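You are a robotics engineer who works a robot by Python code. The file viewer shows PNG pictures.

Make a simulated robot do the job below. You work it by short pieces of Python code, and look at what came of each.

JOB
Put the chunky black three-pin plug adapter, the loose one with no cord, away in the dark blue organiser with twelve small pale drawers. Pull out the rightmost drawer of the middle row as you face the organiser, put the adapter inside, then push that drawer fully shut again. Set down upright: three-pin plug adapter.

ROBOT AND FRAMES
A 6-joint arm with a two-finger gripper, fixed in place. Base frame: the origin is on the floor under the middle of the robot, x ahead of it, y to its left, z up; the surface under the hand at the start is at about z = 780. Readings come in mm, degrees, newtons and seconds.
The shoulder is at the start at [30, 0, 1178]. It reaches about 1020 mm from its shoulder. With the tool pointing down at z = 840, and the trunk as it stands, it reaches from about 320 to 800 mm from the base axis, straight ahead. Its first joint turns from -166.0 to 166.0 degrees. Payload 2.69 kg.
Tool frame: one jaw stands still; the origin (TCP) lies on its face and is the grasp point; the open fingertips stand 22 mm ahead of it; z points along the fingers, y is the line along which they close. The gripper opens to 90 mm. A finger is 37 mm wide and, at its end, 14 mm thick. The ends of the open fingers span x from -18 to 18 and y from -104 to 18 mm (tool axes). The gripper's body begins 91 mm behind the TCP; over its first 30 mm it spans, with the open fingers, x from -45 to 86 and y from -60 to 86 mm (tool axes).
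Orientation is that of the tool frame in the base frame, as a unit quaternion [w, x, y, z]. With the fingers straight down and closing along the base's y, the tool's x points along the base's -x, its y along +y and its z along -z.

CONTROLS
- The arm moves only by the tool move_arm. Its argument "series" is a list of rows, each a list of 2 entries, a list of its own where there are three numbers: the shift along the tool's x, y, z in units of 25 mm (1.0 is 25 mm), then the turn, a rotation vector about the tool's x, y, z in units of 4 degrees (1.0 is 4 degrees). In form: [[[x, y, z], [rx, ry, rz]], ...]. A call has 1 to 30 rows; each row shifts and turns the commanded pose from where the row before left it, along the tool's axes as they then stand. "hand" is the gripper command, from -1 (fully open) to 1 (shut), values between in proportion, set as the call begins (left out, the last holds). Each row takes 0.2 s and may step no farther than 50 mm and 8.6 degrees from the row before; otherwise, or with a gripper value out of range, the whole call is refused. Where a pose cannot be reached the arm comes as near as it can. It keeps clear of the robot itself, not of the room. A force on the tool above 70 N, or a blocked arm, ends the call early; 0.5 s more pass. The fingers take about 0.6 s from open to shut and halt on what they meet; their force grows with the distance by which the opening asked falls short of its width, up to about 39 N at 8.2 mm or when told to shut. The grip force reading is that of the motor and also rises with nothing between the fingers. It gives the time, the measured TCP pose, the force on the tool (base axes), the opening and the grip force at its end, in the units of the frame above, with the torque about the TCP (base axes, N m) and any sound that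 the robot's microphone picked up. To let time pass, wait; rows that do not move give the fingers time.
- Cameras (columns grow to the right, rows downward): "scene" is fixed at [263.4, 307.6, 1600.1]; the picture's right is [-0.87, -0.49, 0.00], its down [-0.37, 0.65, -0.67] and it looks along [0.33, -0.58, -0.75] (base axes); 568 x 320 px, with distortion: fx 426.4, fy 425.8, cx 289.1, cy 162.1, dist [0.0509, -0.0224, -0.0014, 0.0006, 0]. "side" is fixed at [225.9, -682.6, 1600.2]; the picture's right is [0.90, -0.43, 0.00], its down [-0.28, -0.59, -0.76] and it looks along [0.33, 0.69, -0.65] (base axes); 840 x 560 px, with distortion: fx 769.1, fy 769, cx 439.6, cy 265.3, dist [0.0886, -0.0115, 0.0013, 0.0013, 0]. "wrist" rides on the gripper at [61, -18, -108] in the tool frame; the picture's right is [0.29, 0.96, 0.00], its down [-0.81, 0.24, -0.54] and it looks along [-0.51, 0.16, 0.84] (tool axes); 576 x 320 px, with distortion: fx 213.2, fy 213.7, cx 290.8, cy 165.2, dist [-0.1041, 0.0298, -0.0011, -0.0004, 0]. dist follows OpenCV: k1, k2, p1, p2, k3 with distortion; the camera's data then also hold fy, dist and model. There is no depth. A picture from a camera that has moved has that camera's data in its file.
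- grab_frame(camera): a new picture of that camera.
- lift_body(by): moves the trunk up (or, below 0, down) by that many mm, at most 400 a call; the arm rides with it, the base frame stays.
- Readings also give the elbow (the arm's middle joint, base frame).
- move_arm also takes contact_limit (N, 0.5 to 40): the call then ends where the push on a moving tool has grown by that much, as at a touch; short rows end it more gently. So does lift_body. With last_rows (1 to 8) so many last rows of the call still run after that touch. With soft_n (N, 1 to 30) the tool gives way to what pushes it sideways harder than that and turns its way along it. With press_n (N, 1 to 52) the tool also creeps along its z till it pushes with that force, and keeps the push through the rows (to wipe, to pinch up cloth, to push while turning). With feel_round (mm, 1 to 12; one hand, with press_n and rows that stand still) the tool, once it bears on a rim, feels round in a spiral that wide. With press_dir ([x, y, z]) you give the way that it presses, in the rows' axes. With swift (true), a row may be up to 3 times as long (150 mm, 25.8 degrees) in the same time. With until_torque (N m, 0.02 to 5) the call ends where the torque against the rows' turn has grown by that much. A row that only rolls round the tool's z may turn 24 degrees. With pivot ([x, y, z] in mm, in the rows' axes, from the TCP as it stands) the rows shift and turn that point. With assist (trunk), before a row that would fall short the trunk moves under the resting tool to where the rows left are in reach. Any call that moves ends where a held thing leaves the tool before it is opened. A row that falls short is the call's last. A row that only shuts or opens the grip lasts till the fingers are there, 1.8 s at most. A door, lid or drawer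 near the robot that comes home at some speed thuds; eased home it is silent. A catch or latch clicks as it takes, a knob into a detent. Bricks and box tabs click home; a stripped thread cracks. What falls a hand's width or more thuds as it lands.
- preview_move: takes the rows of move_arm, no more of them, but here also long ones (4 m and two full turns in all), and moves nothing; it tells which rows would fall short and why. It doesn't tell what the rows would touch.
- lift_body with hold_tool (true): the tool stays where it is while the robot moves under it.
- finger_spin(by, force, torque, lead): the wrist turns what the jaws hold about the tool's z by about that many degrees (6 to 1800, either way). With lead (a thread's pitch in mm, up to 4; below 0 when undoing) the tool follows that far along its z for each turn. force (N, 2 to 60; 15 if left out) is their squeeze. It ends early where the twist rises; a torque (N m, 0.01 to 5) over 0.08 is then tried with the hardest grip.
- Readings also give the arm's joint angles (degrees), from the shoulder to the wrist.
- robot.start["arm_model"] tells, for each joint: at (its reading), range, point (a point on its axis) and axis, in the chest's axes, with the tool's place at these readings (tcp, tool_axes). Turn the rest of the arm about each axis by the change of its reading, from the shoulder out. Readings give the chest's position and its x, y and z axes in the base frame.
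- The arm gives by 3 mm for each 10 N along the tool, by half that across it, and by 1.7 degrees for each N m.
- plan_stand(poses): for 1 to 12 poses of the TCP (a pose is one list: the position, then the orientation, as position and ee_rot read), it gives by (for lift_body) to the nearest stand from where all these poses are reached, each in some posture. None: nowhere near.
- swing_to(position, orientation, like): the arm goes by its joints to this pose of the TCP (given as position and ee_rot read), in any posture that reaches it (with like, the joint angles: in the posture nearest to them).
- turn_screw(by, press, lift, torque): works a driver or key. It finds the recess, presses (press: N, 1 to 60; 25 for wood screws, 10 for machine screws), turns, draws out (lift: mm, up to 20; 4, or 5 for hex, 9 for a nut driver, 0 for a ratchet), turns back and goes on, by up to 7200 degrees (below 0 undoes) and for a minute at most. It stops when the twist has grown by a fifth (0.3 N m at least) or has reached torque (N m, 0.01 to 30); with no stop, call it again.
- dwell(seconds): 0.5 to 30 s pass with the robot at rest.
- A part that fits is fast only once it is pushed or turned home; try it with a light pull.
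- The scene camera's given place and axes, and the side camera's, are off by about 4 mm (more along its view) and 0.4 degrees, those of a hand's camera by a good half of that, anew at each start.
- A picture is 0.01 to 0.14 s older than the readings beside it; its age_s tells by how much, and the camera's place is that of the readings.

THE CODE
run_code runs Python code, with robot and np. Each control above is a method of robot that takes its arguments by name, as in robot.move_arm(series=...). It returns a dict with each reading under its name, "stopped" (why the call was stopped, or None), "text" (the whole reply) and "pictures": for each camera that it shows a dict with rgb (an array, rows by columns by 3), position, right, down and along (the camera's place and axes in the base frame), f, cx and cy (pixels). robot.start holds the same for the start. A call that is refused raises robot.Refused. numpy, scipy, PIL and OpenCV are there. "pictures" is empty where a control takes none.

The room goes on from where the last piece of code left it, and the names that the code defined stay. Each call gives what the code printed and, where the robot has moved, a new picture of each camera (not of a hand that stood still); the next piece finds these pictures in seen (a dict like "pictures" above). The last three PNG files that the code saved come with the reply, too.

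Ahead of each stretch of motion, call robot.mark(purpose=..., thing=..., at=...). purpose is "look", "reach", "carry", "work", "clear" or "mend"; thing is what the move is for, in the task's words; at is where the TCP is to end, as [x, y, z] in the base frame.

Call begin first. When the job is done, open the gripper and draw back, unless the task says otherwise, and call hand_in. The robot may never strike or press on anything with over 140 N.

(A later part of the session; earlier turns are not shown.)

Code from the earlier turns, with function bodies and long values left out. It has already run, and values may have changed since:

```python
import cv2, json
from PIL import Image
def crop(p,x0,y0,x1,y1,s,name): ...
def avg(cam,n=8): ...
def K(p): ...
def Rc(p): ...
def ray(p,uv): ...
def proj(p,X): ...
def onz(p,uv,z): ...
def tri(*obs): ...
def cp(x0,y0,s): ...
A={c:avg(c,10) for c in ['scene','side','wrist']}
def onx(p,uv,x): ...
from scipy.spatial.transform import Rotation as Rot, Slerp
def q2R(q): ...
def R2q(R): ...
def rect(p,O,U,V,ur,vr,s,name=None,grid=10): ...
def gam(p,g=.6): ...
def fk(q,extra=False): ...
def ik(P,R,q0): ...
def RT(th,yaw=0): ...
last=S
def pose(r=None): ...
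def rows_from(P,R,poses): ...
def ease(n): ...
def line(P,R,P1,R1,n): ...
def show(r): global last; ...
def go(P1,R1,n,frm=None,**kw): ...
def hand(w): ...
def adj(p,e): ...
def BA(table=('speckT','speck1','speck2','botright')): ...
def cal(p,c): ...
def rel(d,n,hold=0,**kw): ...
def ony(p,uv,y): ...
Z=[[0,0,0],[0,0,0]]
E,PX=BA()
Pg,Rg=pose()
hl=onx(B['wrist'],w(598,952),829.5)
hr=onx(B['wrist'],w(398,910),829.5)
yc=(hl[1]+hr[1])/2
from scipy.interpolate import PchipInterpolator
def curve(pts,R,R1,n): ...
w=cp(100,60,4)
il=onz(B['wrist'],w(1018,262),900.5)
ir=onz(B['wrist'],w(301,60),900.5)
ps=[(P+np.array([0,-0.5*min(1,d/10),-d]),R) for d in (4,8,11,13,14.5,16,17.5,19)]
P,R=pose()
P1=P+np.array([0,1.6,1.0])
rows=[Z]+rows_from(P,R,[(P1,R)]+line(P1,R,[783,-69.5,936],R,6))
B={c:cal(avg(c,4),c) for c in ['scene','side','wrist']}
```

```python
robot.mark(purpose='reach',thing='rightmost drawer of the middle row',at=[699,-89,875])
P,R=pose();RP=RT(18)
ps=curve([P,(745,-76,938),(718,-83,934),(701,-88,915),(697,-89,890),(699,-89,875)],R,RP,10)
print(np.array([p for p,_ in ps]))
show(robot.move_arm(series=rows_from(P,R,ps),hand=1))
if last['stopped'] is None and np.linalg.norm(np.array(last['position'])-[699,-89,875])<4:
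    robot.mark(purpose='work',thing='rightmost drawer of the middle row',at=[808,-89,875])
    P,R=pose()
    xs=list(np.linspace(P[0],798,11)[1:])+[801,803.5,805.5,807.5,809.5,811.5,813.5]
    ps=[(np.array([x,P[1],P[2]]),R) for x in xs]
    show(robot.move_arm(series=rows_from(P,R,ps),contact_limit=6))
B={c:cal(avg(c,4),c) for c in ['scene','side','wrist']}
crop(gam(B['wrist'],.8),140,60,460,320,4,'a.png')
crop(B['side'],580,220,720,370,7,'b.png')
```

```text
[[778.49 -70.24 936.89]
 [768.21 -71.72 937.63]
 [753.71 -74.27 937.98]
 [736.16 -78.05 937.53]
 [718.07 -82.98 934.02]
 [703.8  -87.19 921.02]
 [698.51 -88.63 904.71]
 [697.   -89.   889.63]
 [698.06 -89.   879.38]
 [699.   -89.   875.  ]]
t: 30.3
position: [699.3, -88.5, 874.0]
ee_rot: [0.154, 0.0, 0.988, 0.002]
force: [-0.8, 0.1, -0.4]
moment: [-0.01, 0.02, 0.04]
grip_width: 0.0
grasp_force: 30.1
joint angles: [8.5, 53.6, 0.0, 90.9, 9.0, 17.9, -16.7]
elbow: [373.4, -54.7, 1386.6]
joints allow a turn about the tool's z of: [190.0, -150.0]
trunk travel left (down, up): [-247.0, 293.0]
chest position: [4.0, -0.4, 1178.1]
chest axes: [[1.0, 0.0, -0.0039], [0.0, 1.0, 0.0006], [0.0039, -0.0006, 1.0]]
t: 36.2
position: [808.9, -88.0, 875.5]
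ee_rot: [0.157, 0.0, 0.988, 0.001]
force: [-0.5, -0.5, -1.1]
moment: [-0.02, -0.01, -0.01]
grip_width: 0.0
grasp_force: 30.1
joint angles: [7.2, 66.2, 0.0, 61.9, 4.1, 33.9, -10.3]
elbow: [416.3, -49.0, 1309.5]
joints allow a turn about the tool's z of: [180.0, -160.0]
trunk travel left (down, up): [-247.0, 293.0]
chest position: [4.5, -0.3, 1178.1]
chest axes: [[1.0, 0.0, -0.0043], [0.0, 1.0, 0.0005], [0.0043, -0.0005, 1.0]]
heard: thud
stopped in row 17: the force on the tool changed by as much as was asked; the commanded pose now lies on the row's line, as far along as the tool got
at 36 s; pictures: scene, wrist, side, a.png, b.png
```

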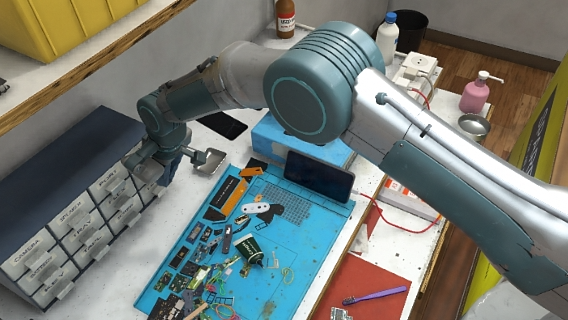

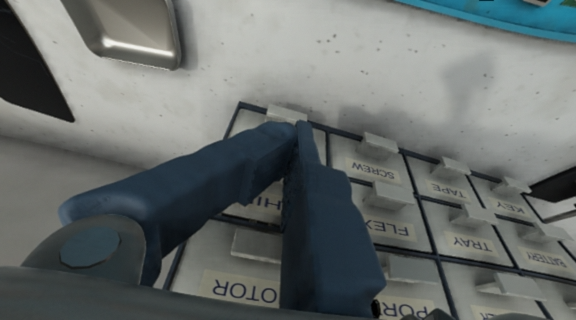

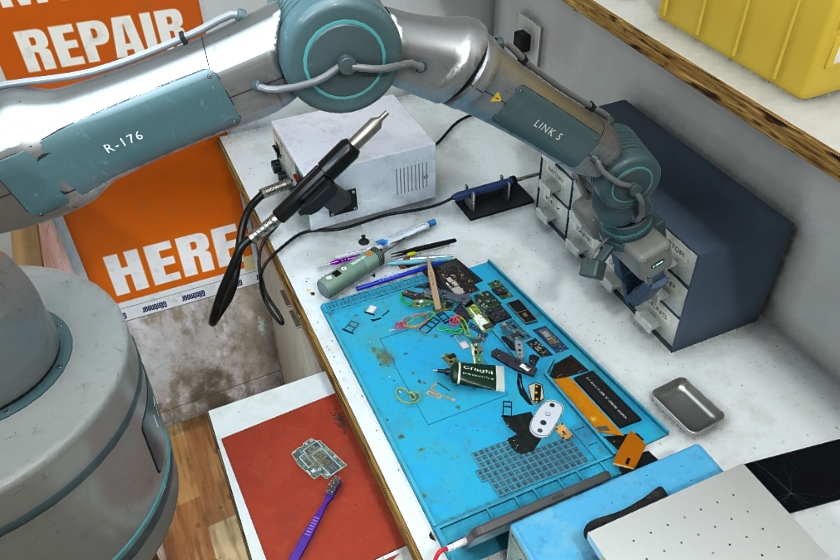

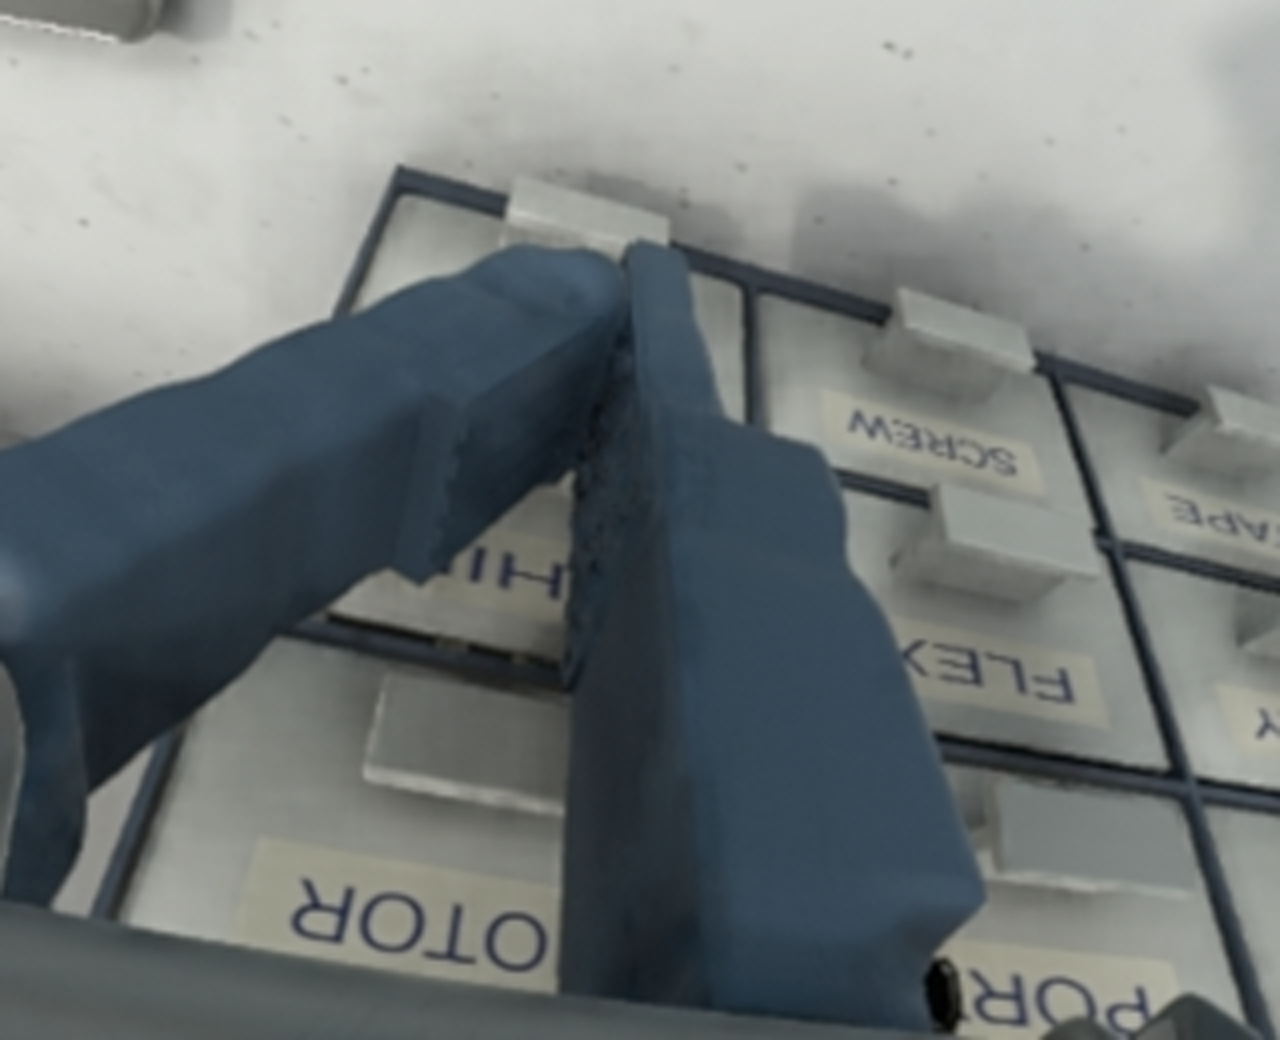

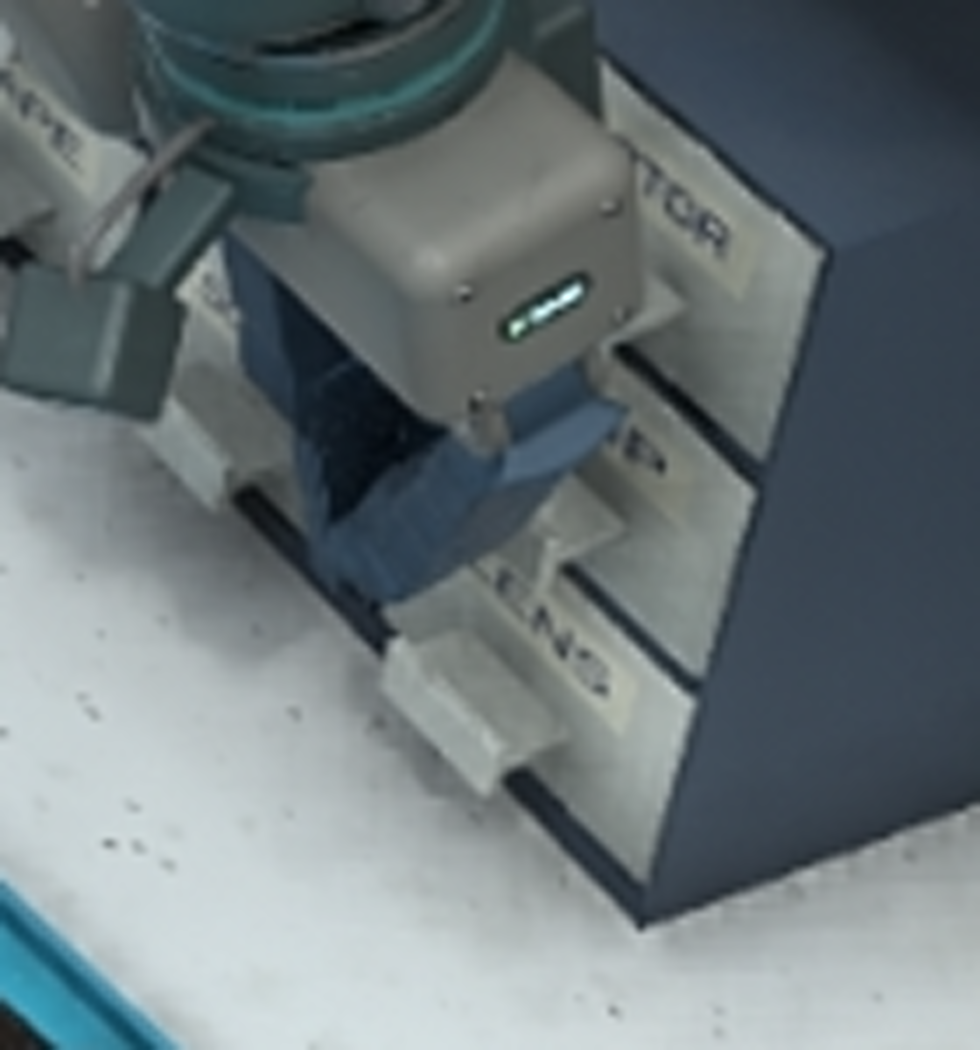

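```python
N=cal(avg('side',12),'side');Wn=cal(avg('wrist',10),'wrist')
def cr(p,x0,y0,x1,y1,s): return cv2.resize(p['rgb'][y0:y1,x0:x1],None,fx=s,fy=s,interpolation=cv2.INTER_CUBIC)
Image.fromarray(np.hstack([cr(A['side'],645,265,705,355,11),cr(N,645,265,705,355,11)])).save('a.png')
def shift(x0,y0,x1,y1):
    g=lambda p:cv2.resize(cv2.cvtColor(p['rgb'],cv2.COLOR_RGB2GRAY)[y0-3:y1+3,x0-3:x1+3].astype(np.float32),None,fx=10,fy=10,interpolation=cv2.INTER_CUBIC)
    m=cv2.matchTemplate(g(N),g(A['side'])[30:-30,30:-30],cv2.TM_CCOEFF_NORMED);_,v,_,l=cv2.minMaxLoc(m);return (l[0]-30)/10,(l[1]-30)/10,round(v,2)
print('CHIP P',shift(669,283,678,291),'LENS S',shift(658,311,670,322),'corner',shift(664,342,682,356))
# expected place of the upright adapter's pins with the drawer shut
Pp=np.array([788.3,-71.8,879.4]);Rp=q2R([0.104,0.001,0.995,-0.001])
im=cr(gam(Wn,.6),215,195,295,240,14)
for n in ['big','L','R']:
    uv=[proj(Wn,Pp+Rp@Rg.T@(PX[n+k]-Pg)+[100,0,-.5])[0] for k in (' base',' tip')]
    for u in uv: cv2.circle(im,(int((u[0]-215+.5)*14),int((u[1]-195+.5)*14)),5,(255,0,0),1)
Image.fromarray(im).save('b.png')
```

```text
CHIP P (0.1, 0.0, 0.97) LENS S (0.1, 0.0, 0.99) corner (0.0, 0.0, 1.0)
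at 36 s; pictures: a.png, b.png
```

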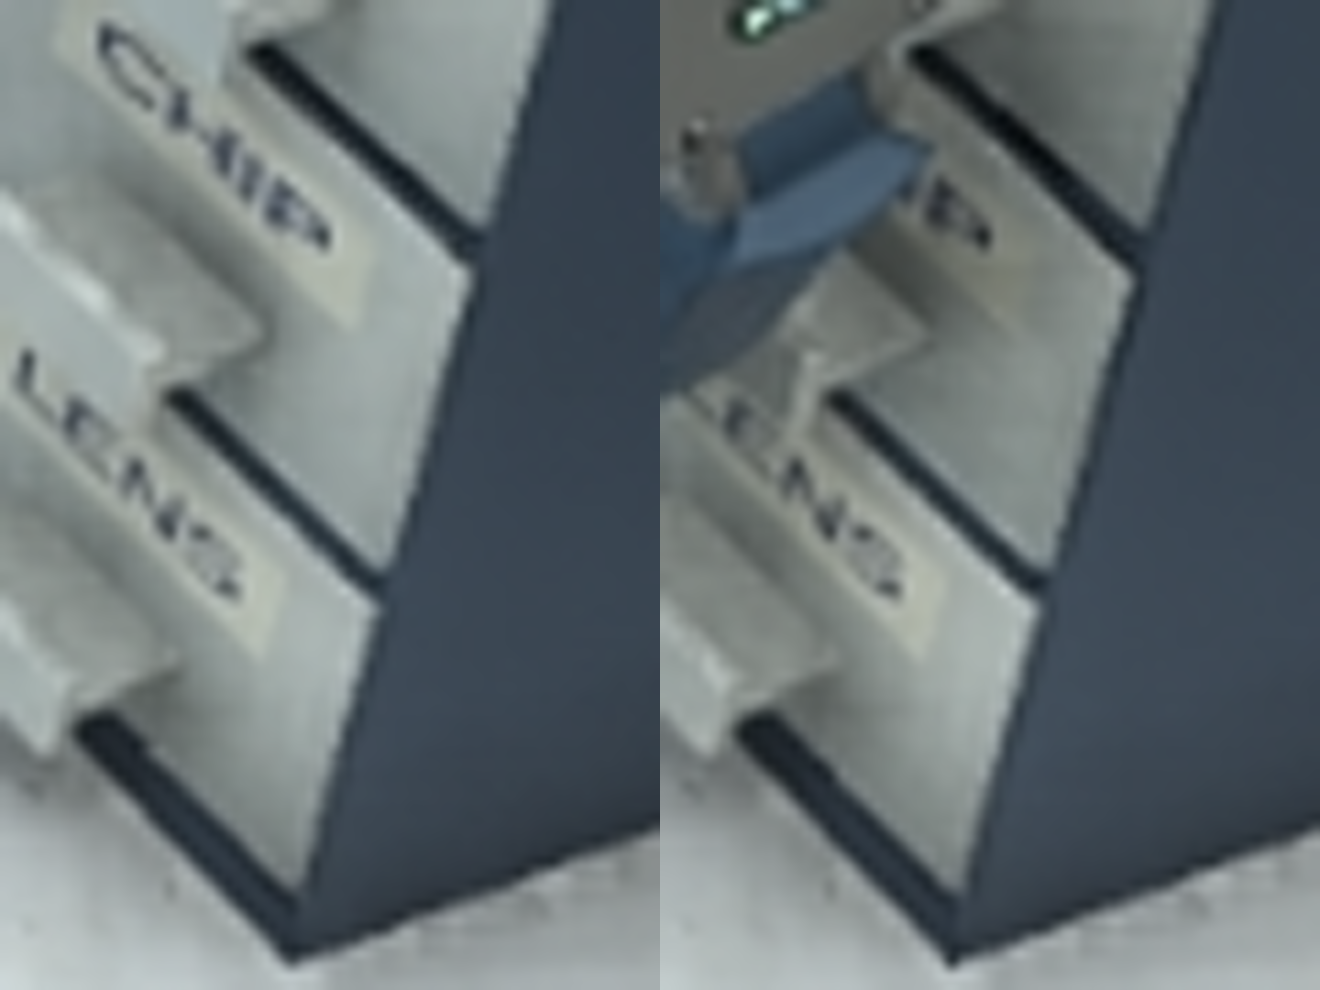

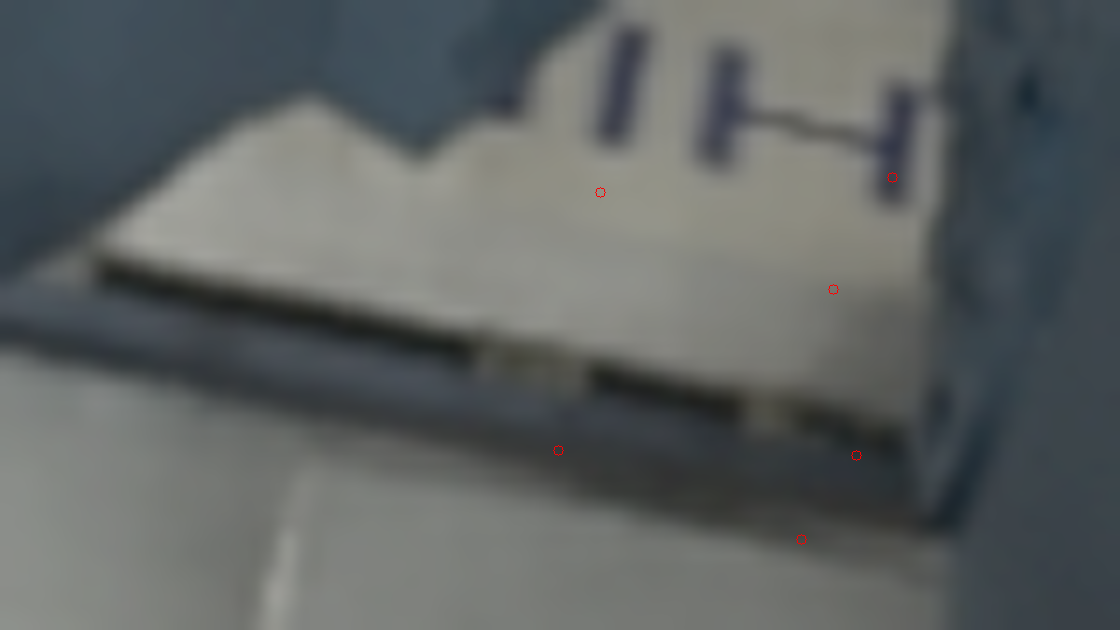

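```python
robot.mark(purpose='clear',thing='rightmost drawer of the middle row',at=[640,-92,990])
P,R=pose()
ps=curve([P,(770,-88,884),(640,-92,990)],R,RT(15),8)
show(robot.move_arm(series=rows_from(P,R,ps),hand=-1))
N=cal(avg('side',8),'side')
print('CHIP',shift(651,267,678,291),'LENS',shift(658,311,670,322),'corner',shift(664,342,682,356))
Image.fromarray(np.hstack([cr(A['side'],530,110,730,360,4),cr(N,530,110,730,360,4)])).save('a.png')
Image.fromarray(np.clip(np.abs(N['rgb'].astype(int)-A['side']['rgb'])*3,0,255).astype(np.uint8)).save('b.png')
```

```text
t: 38.2
position: [638.9, -91.0, 992.4]
ee_rot: [0.131, 0.0, 0.991, 0.0]
force: [-1.0, -0.2, 0.0]
moment: [-0.01, 0.0, -0.02]
grip_width: 90.1
grasp_force: 0.1
joint angles: [9.4, 36.8, 0.0, 102.0, 5.5, 26.2, -14.1]
elbow: [299.5, -44.5, 1477.3]
joints allow a turn about the tool's z of: [180.0, -160.0]
trunk travel left (down, up): [-247.0, 293.0]
chest position: [4.6, 0.1, 1177.6]
chest axes: [[1.0, 0.0, -0.0033], [0.0, 1.0, 0.0005], [0.0033, -0.0005, 1.0]]
CHIP (0.1, 0.0, 0.98) LENS (0.1, 0.0, 0.99) corner (0.1, 0.0, 1.0)
at 38 s; pictures: scene, wrist, side, a.png, b.png
```

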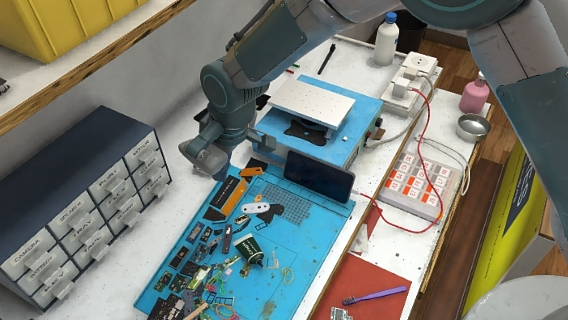

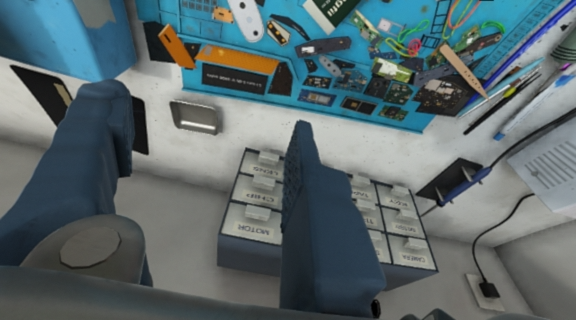

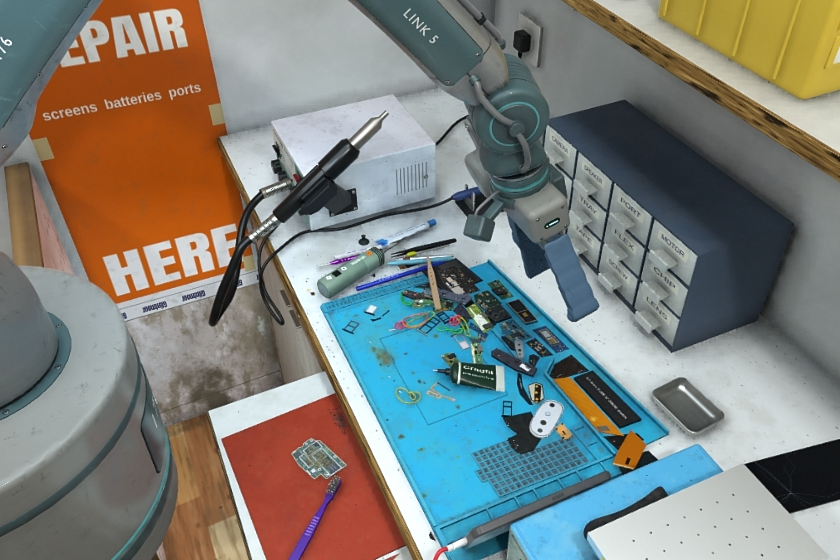

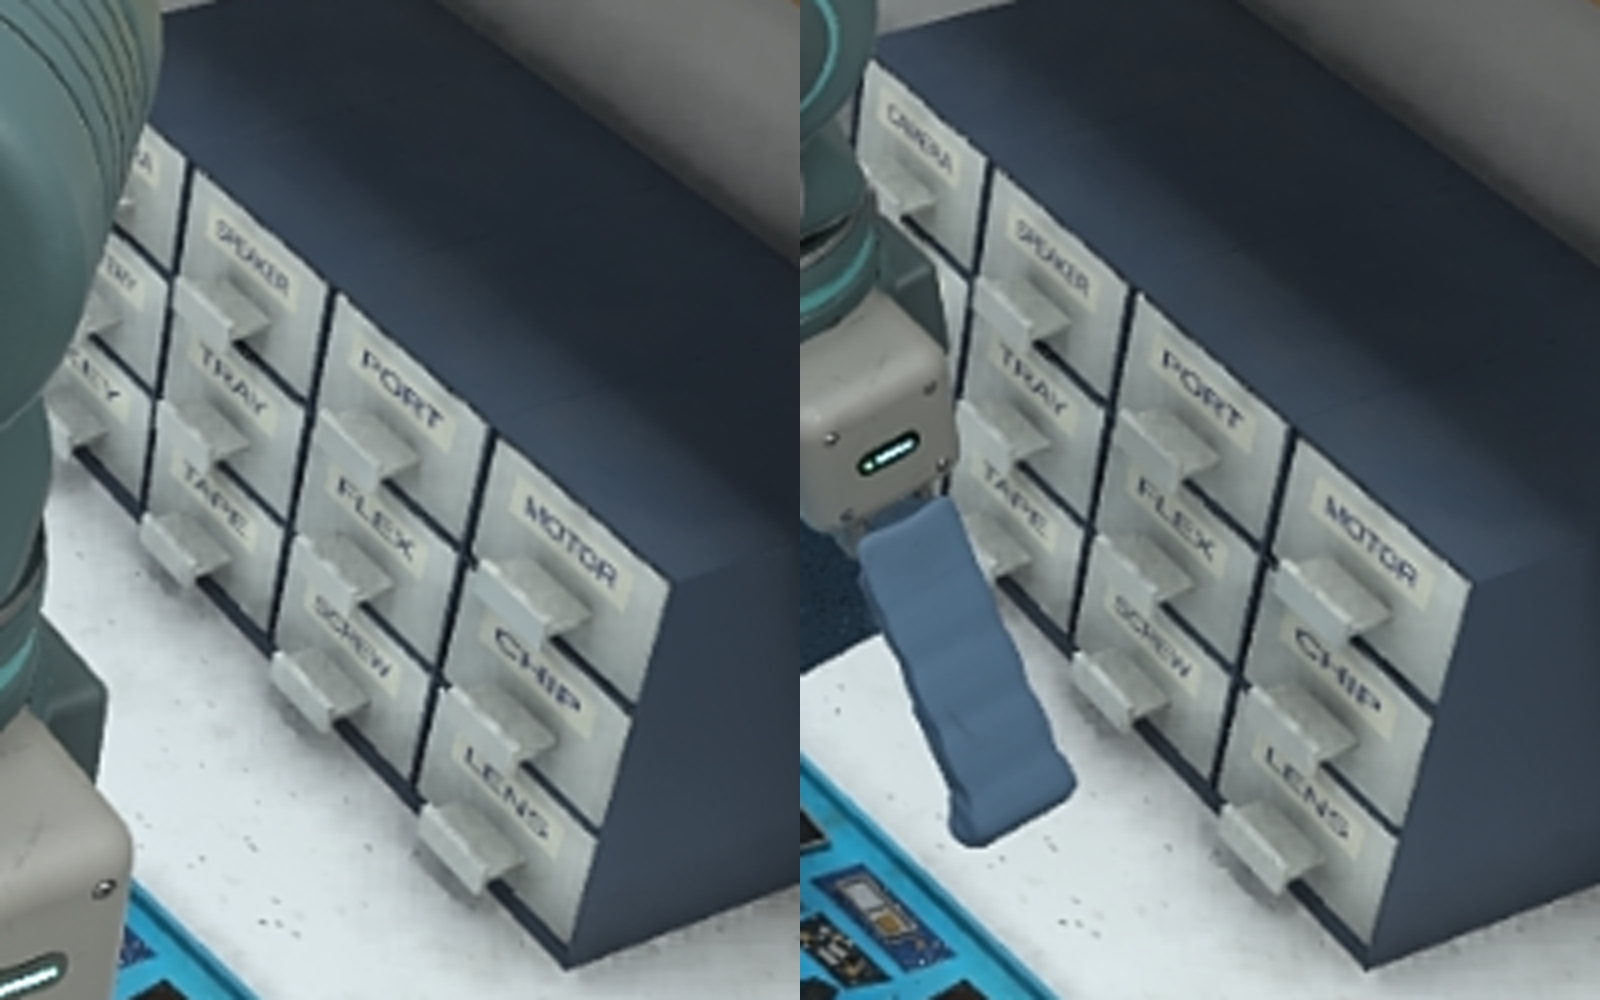

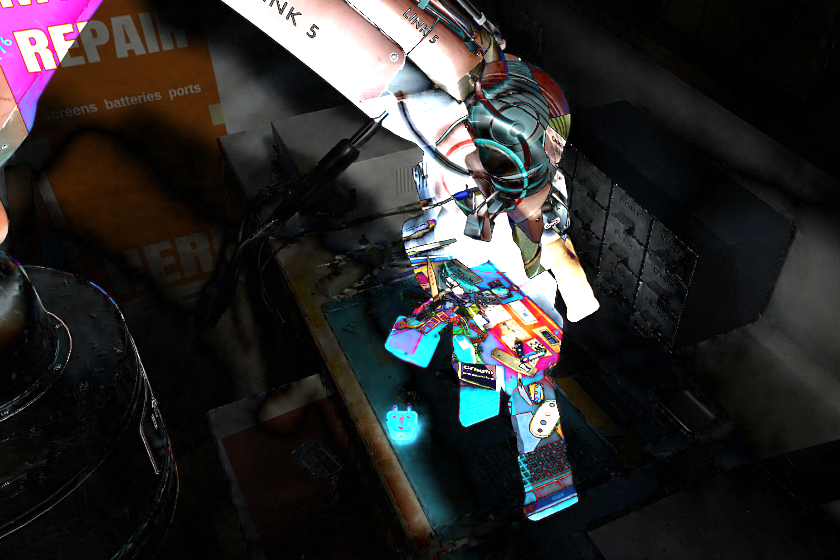

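Request:
hand_in()

```text
Handed in.
```

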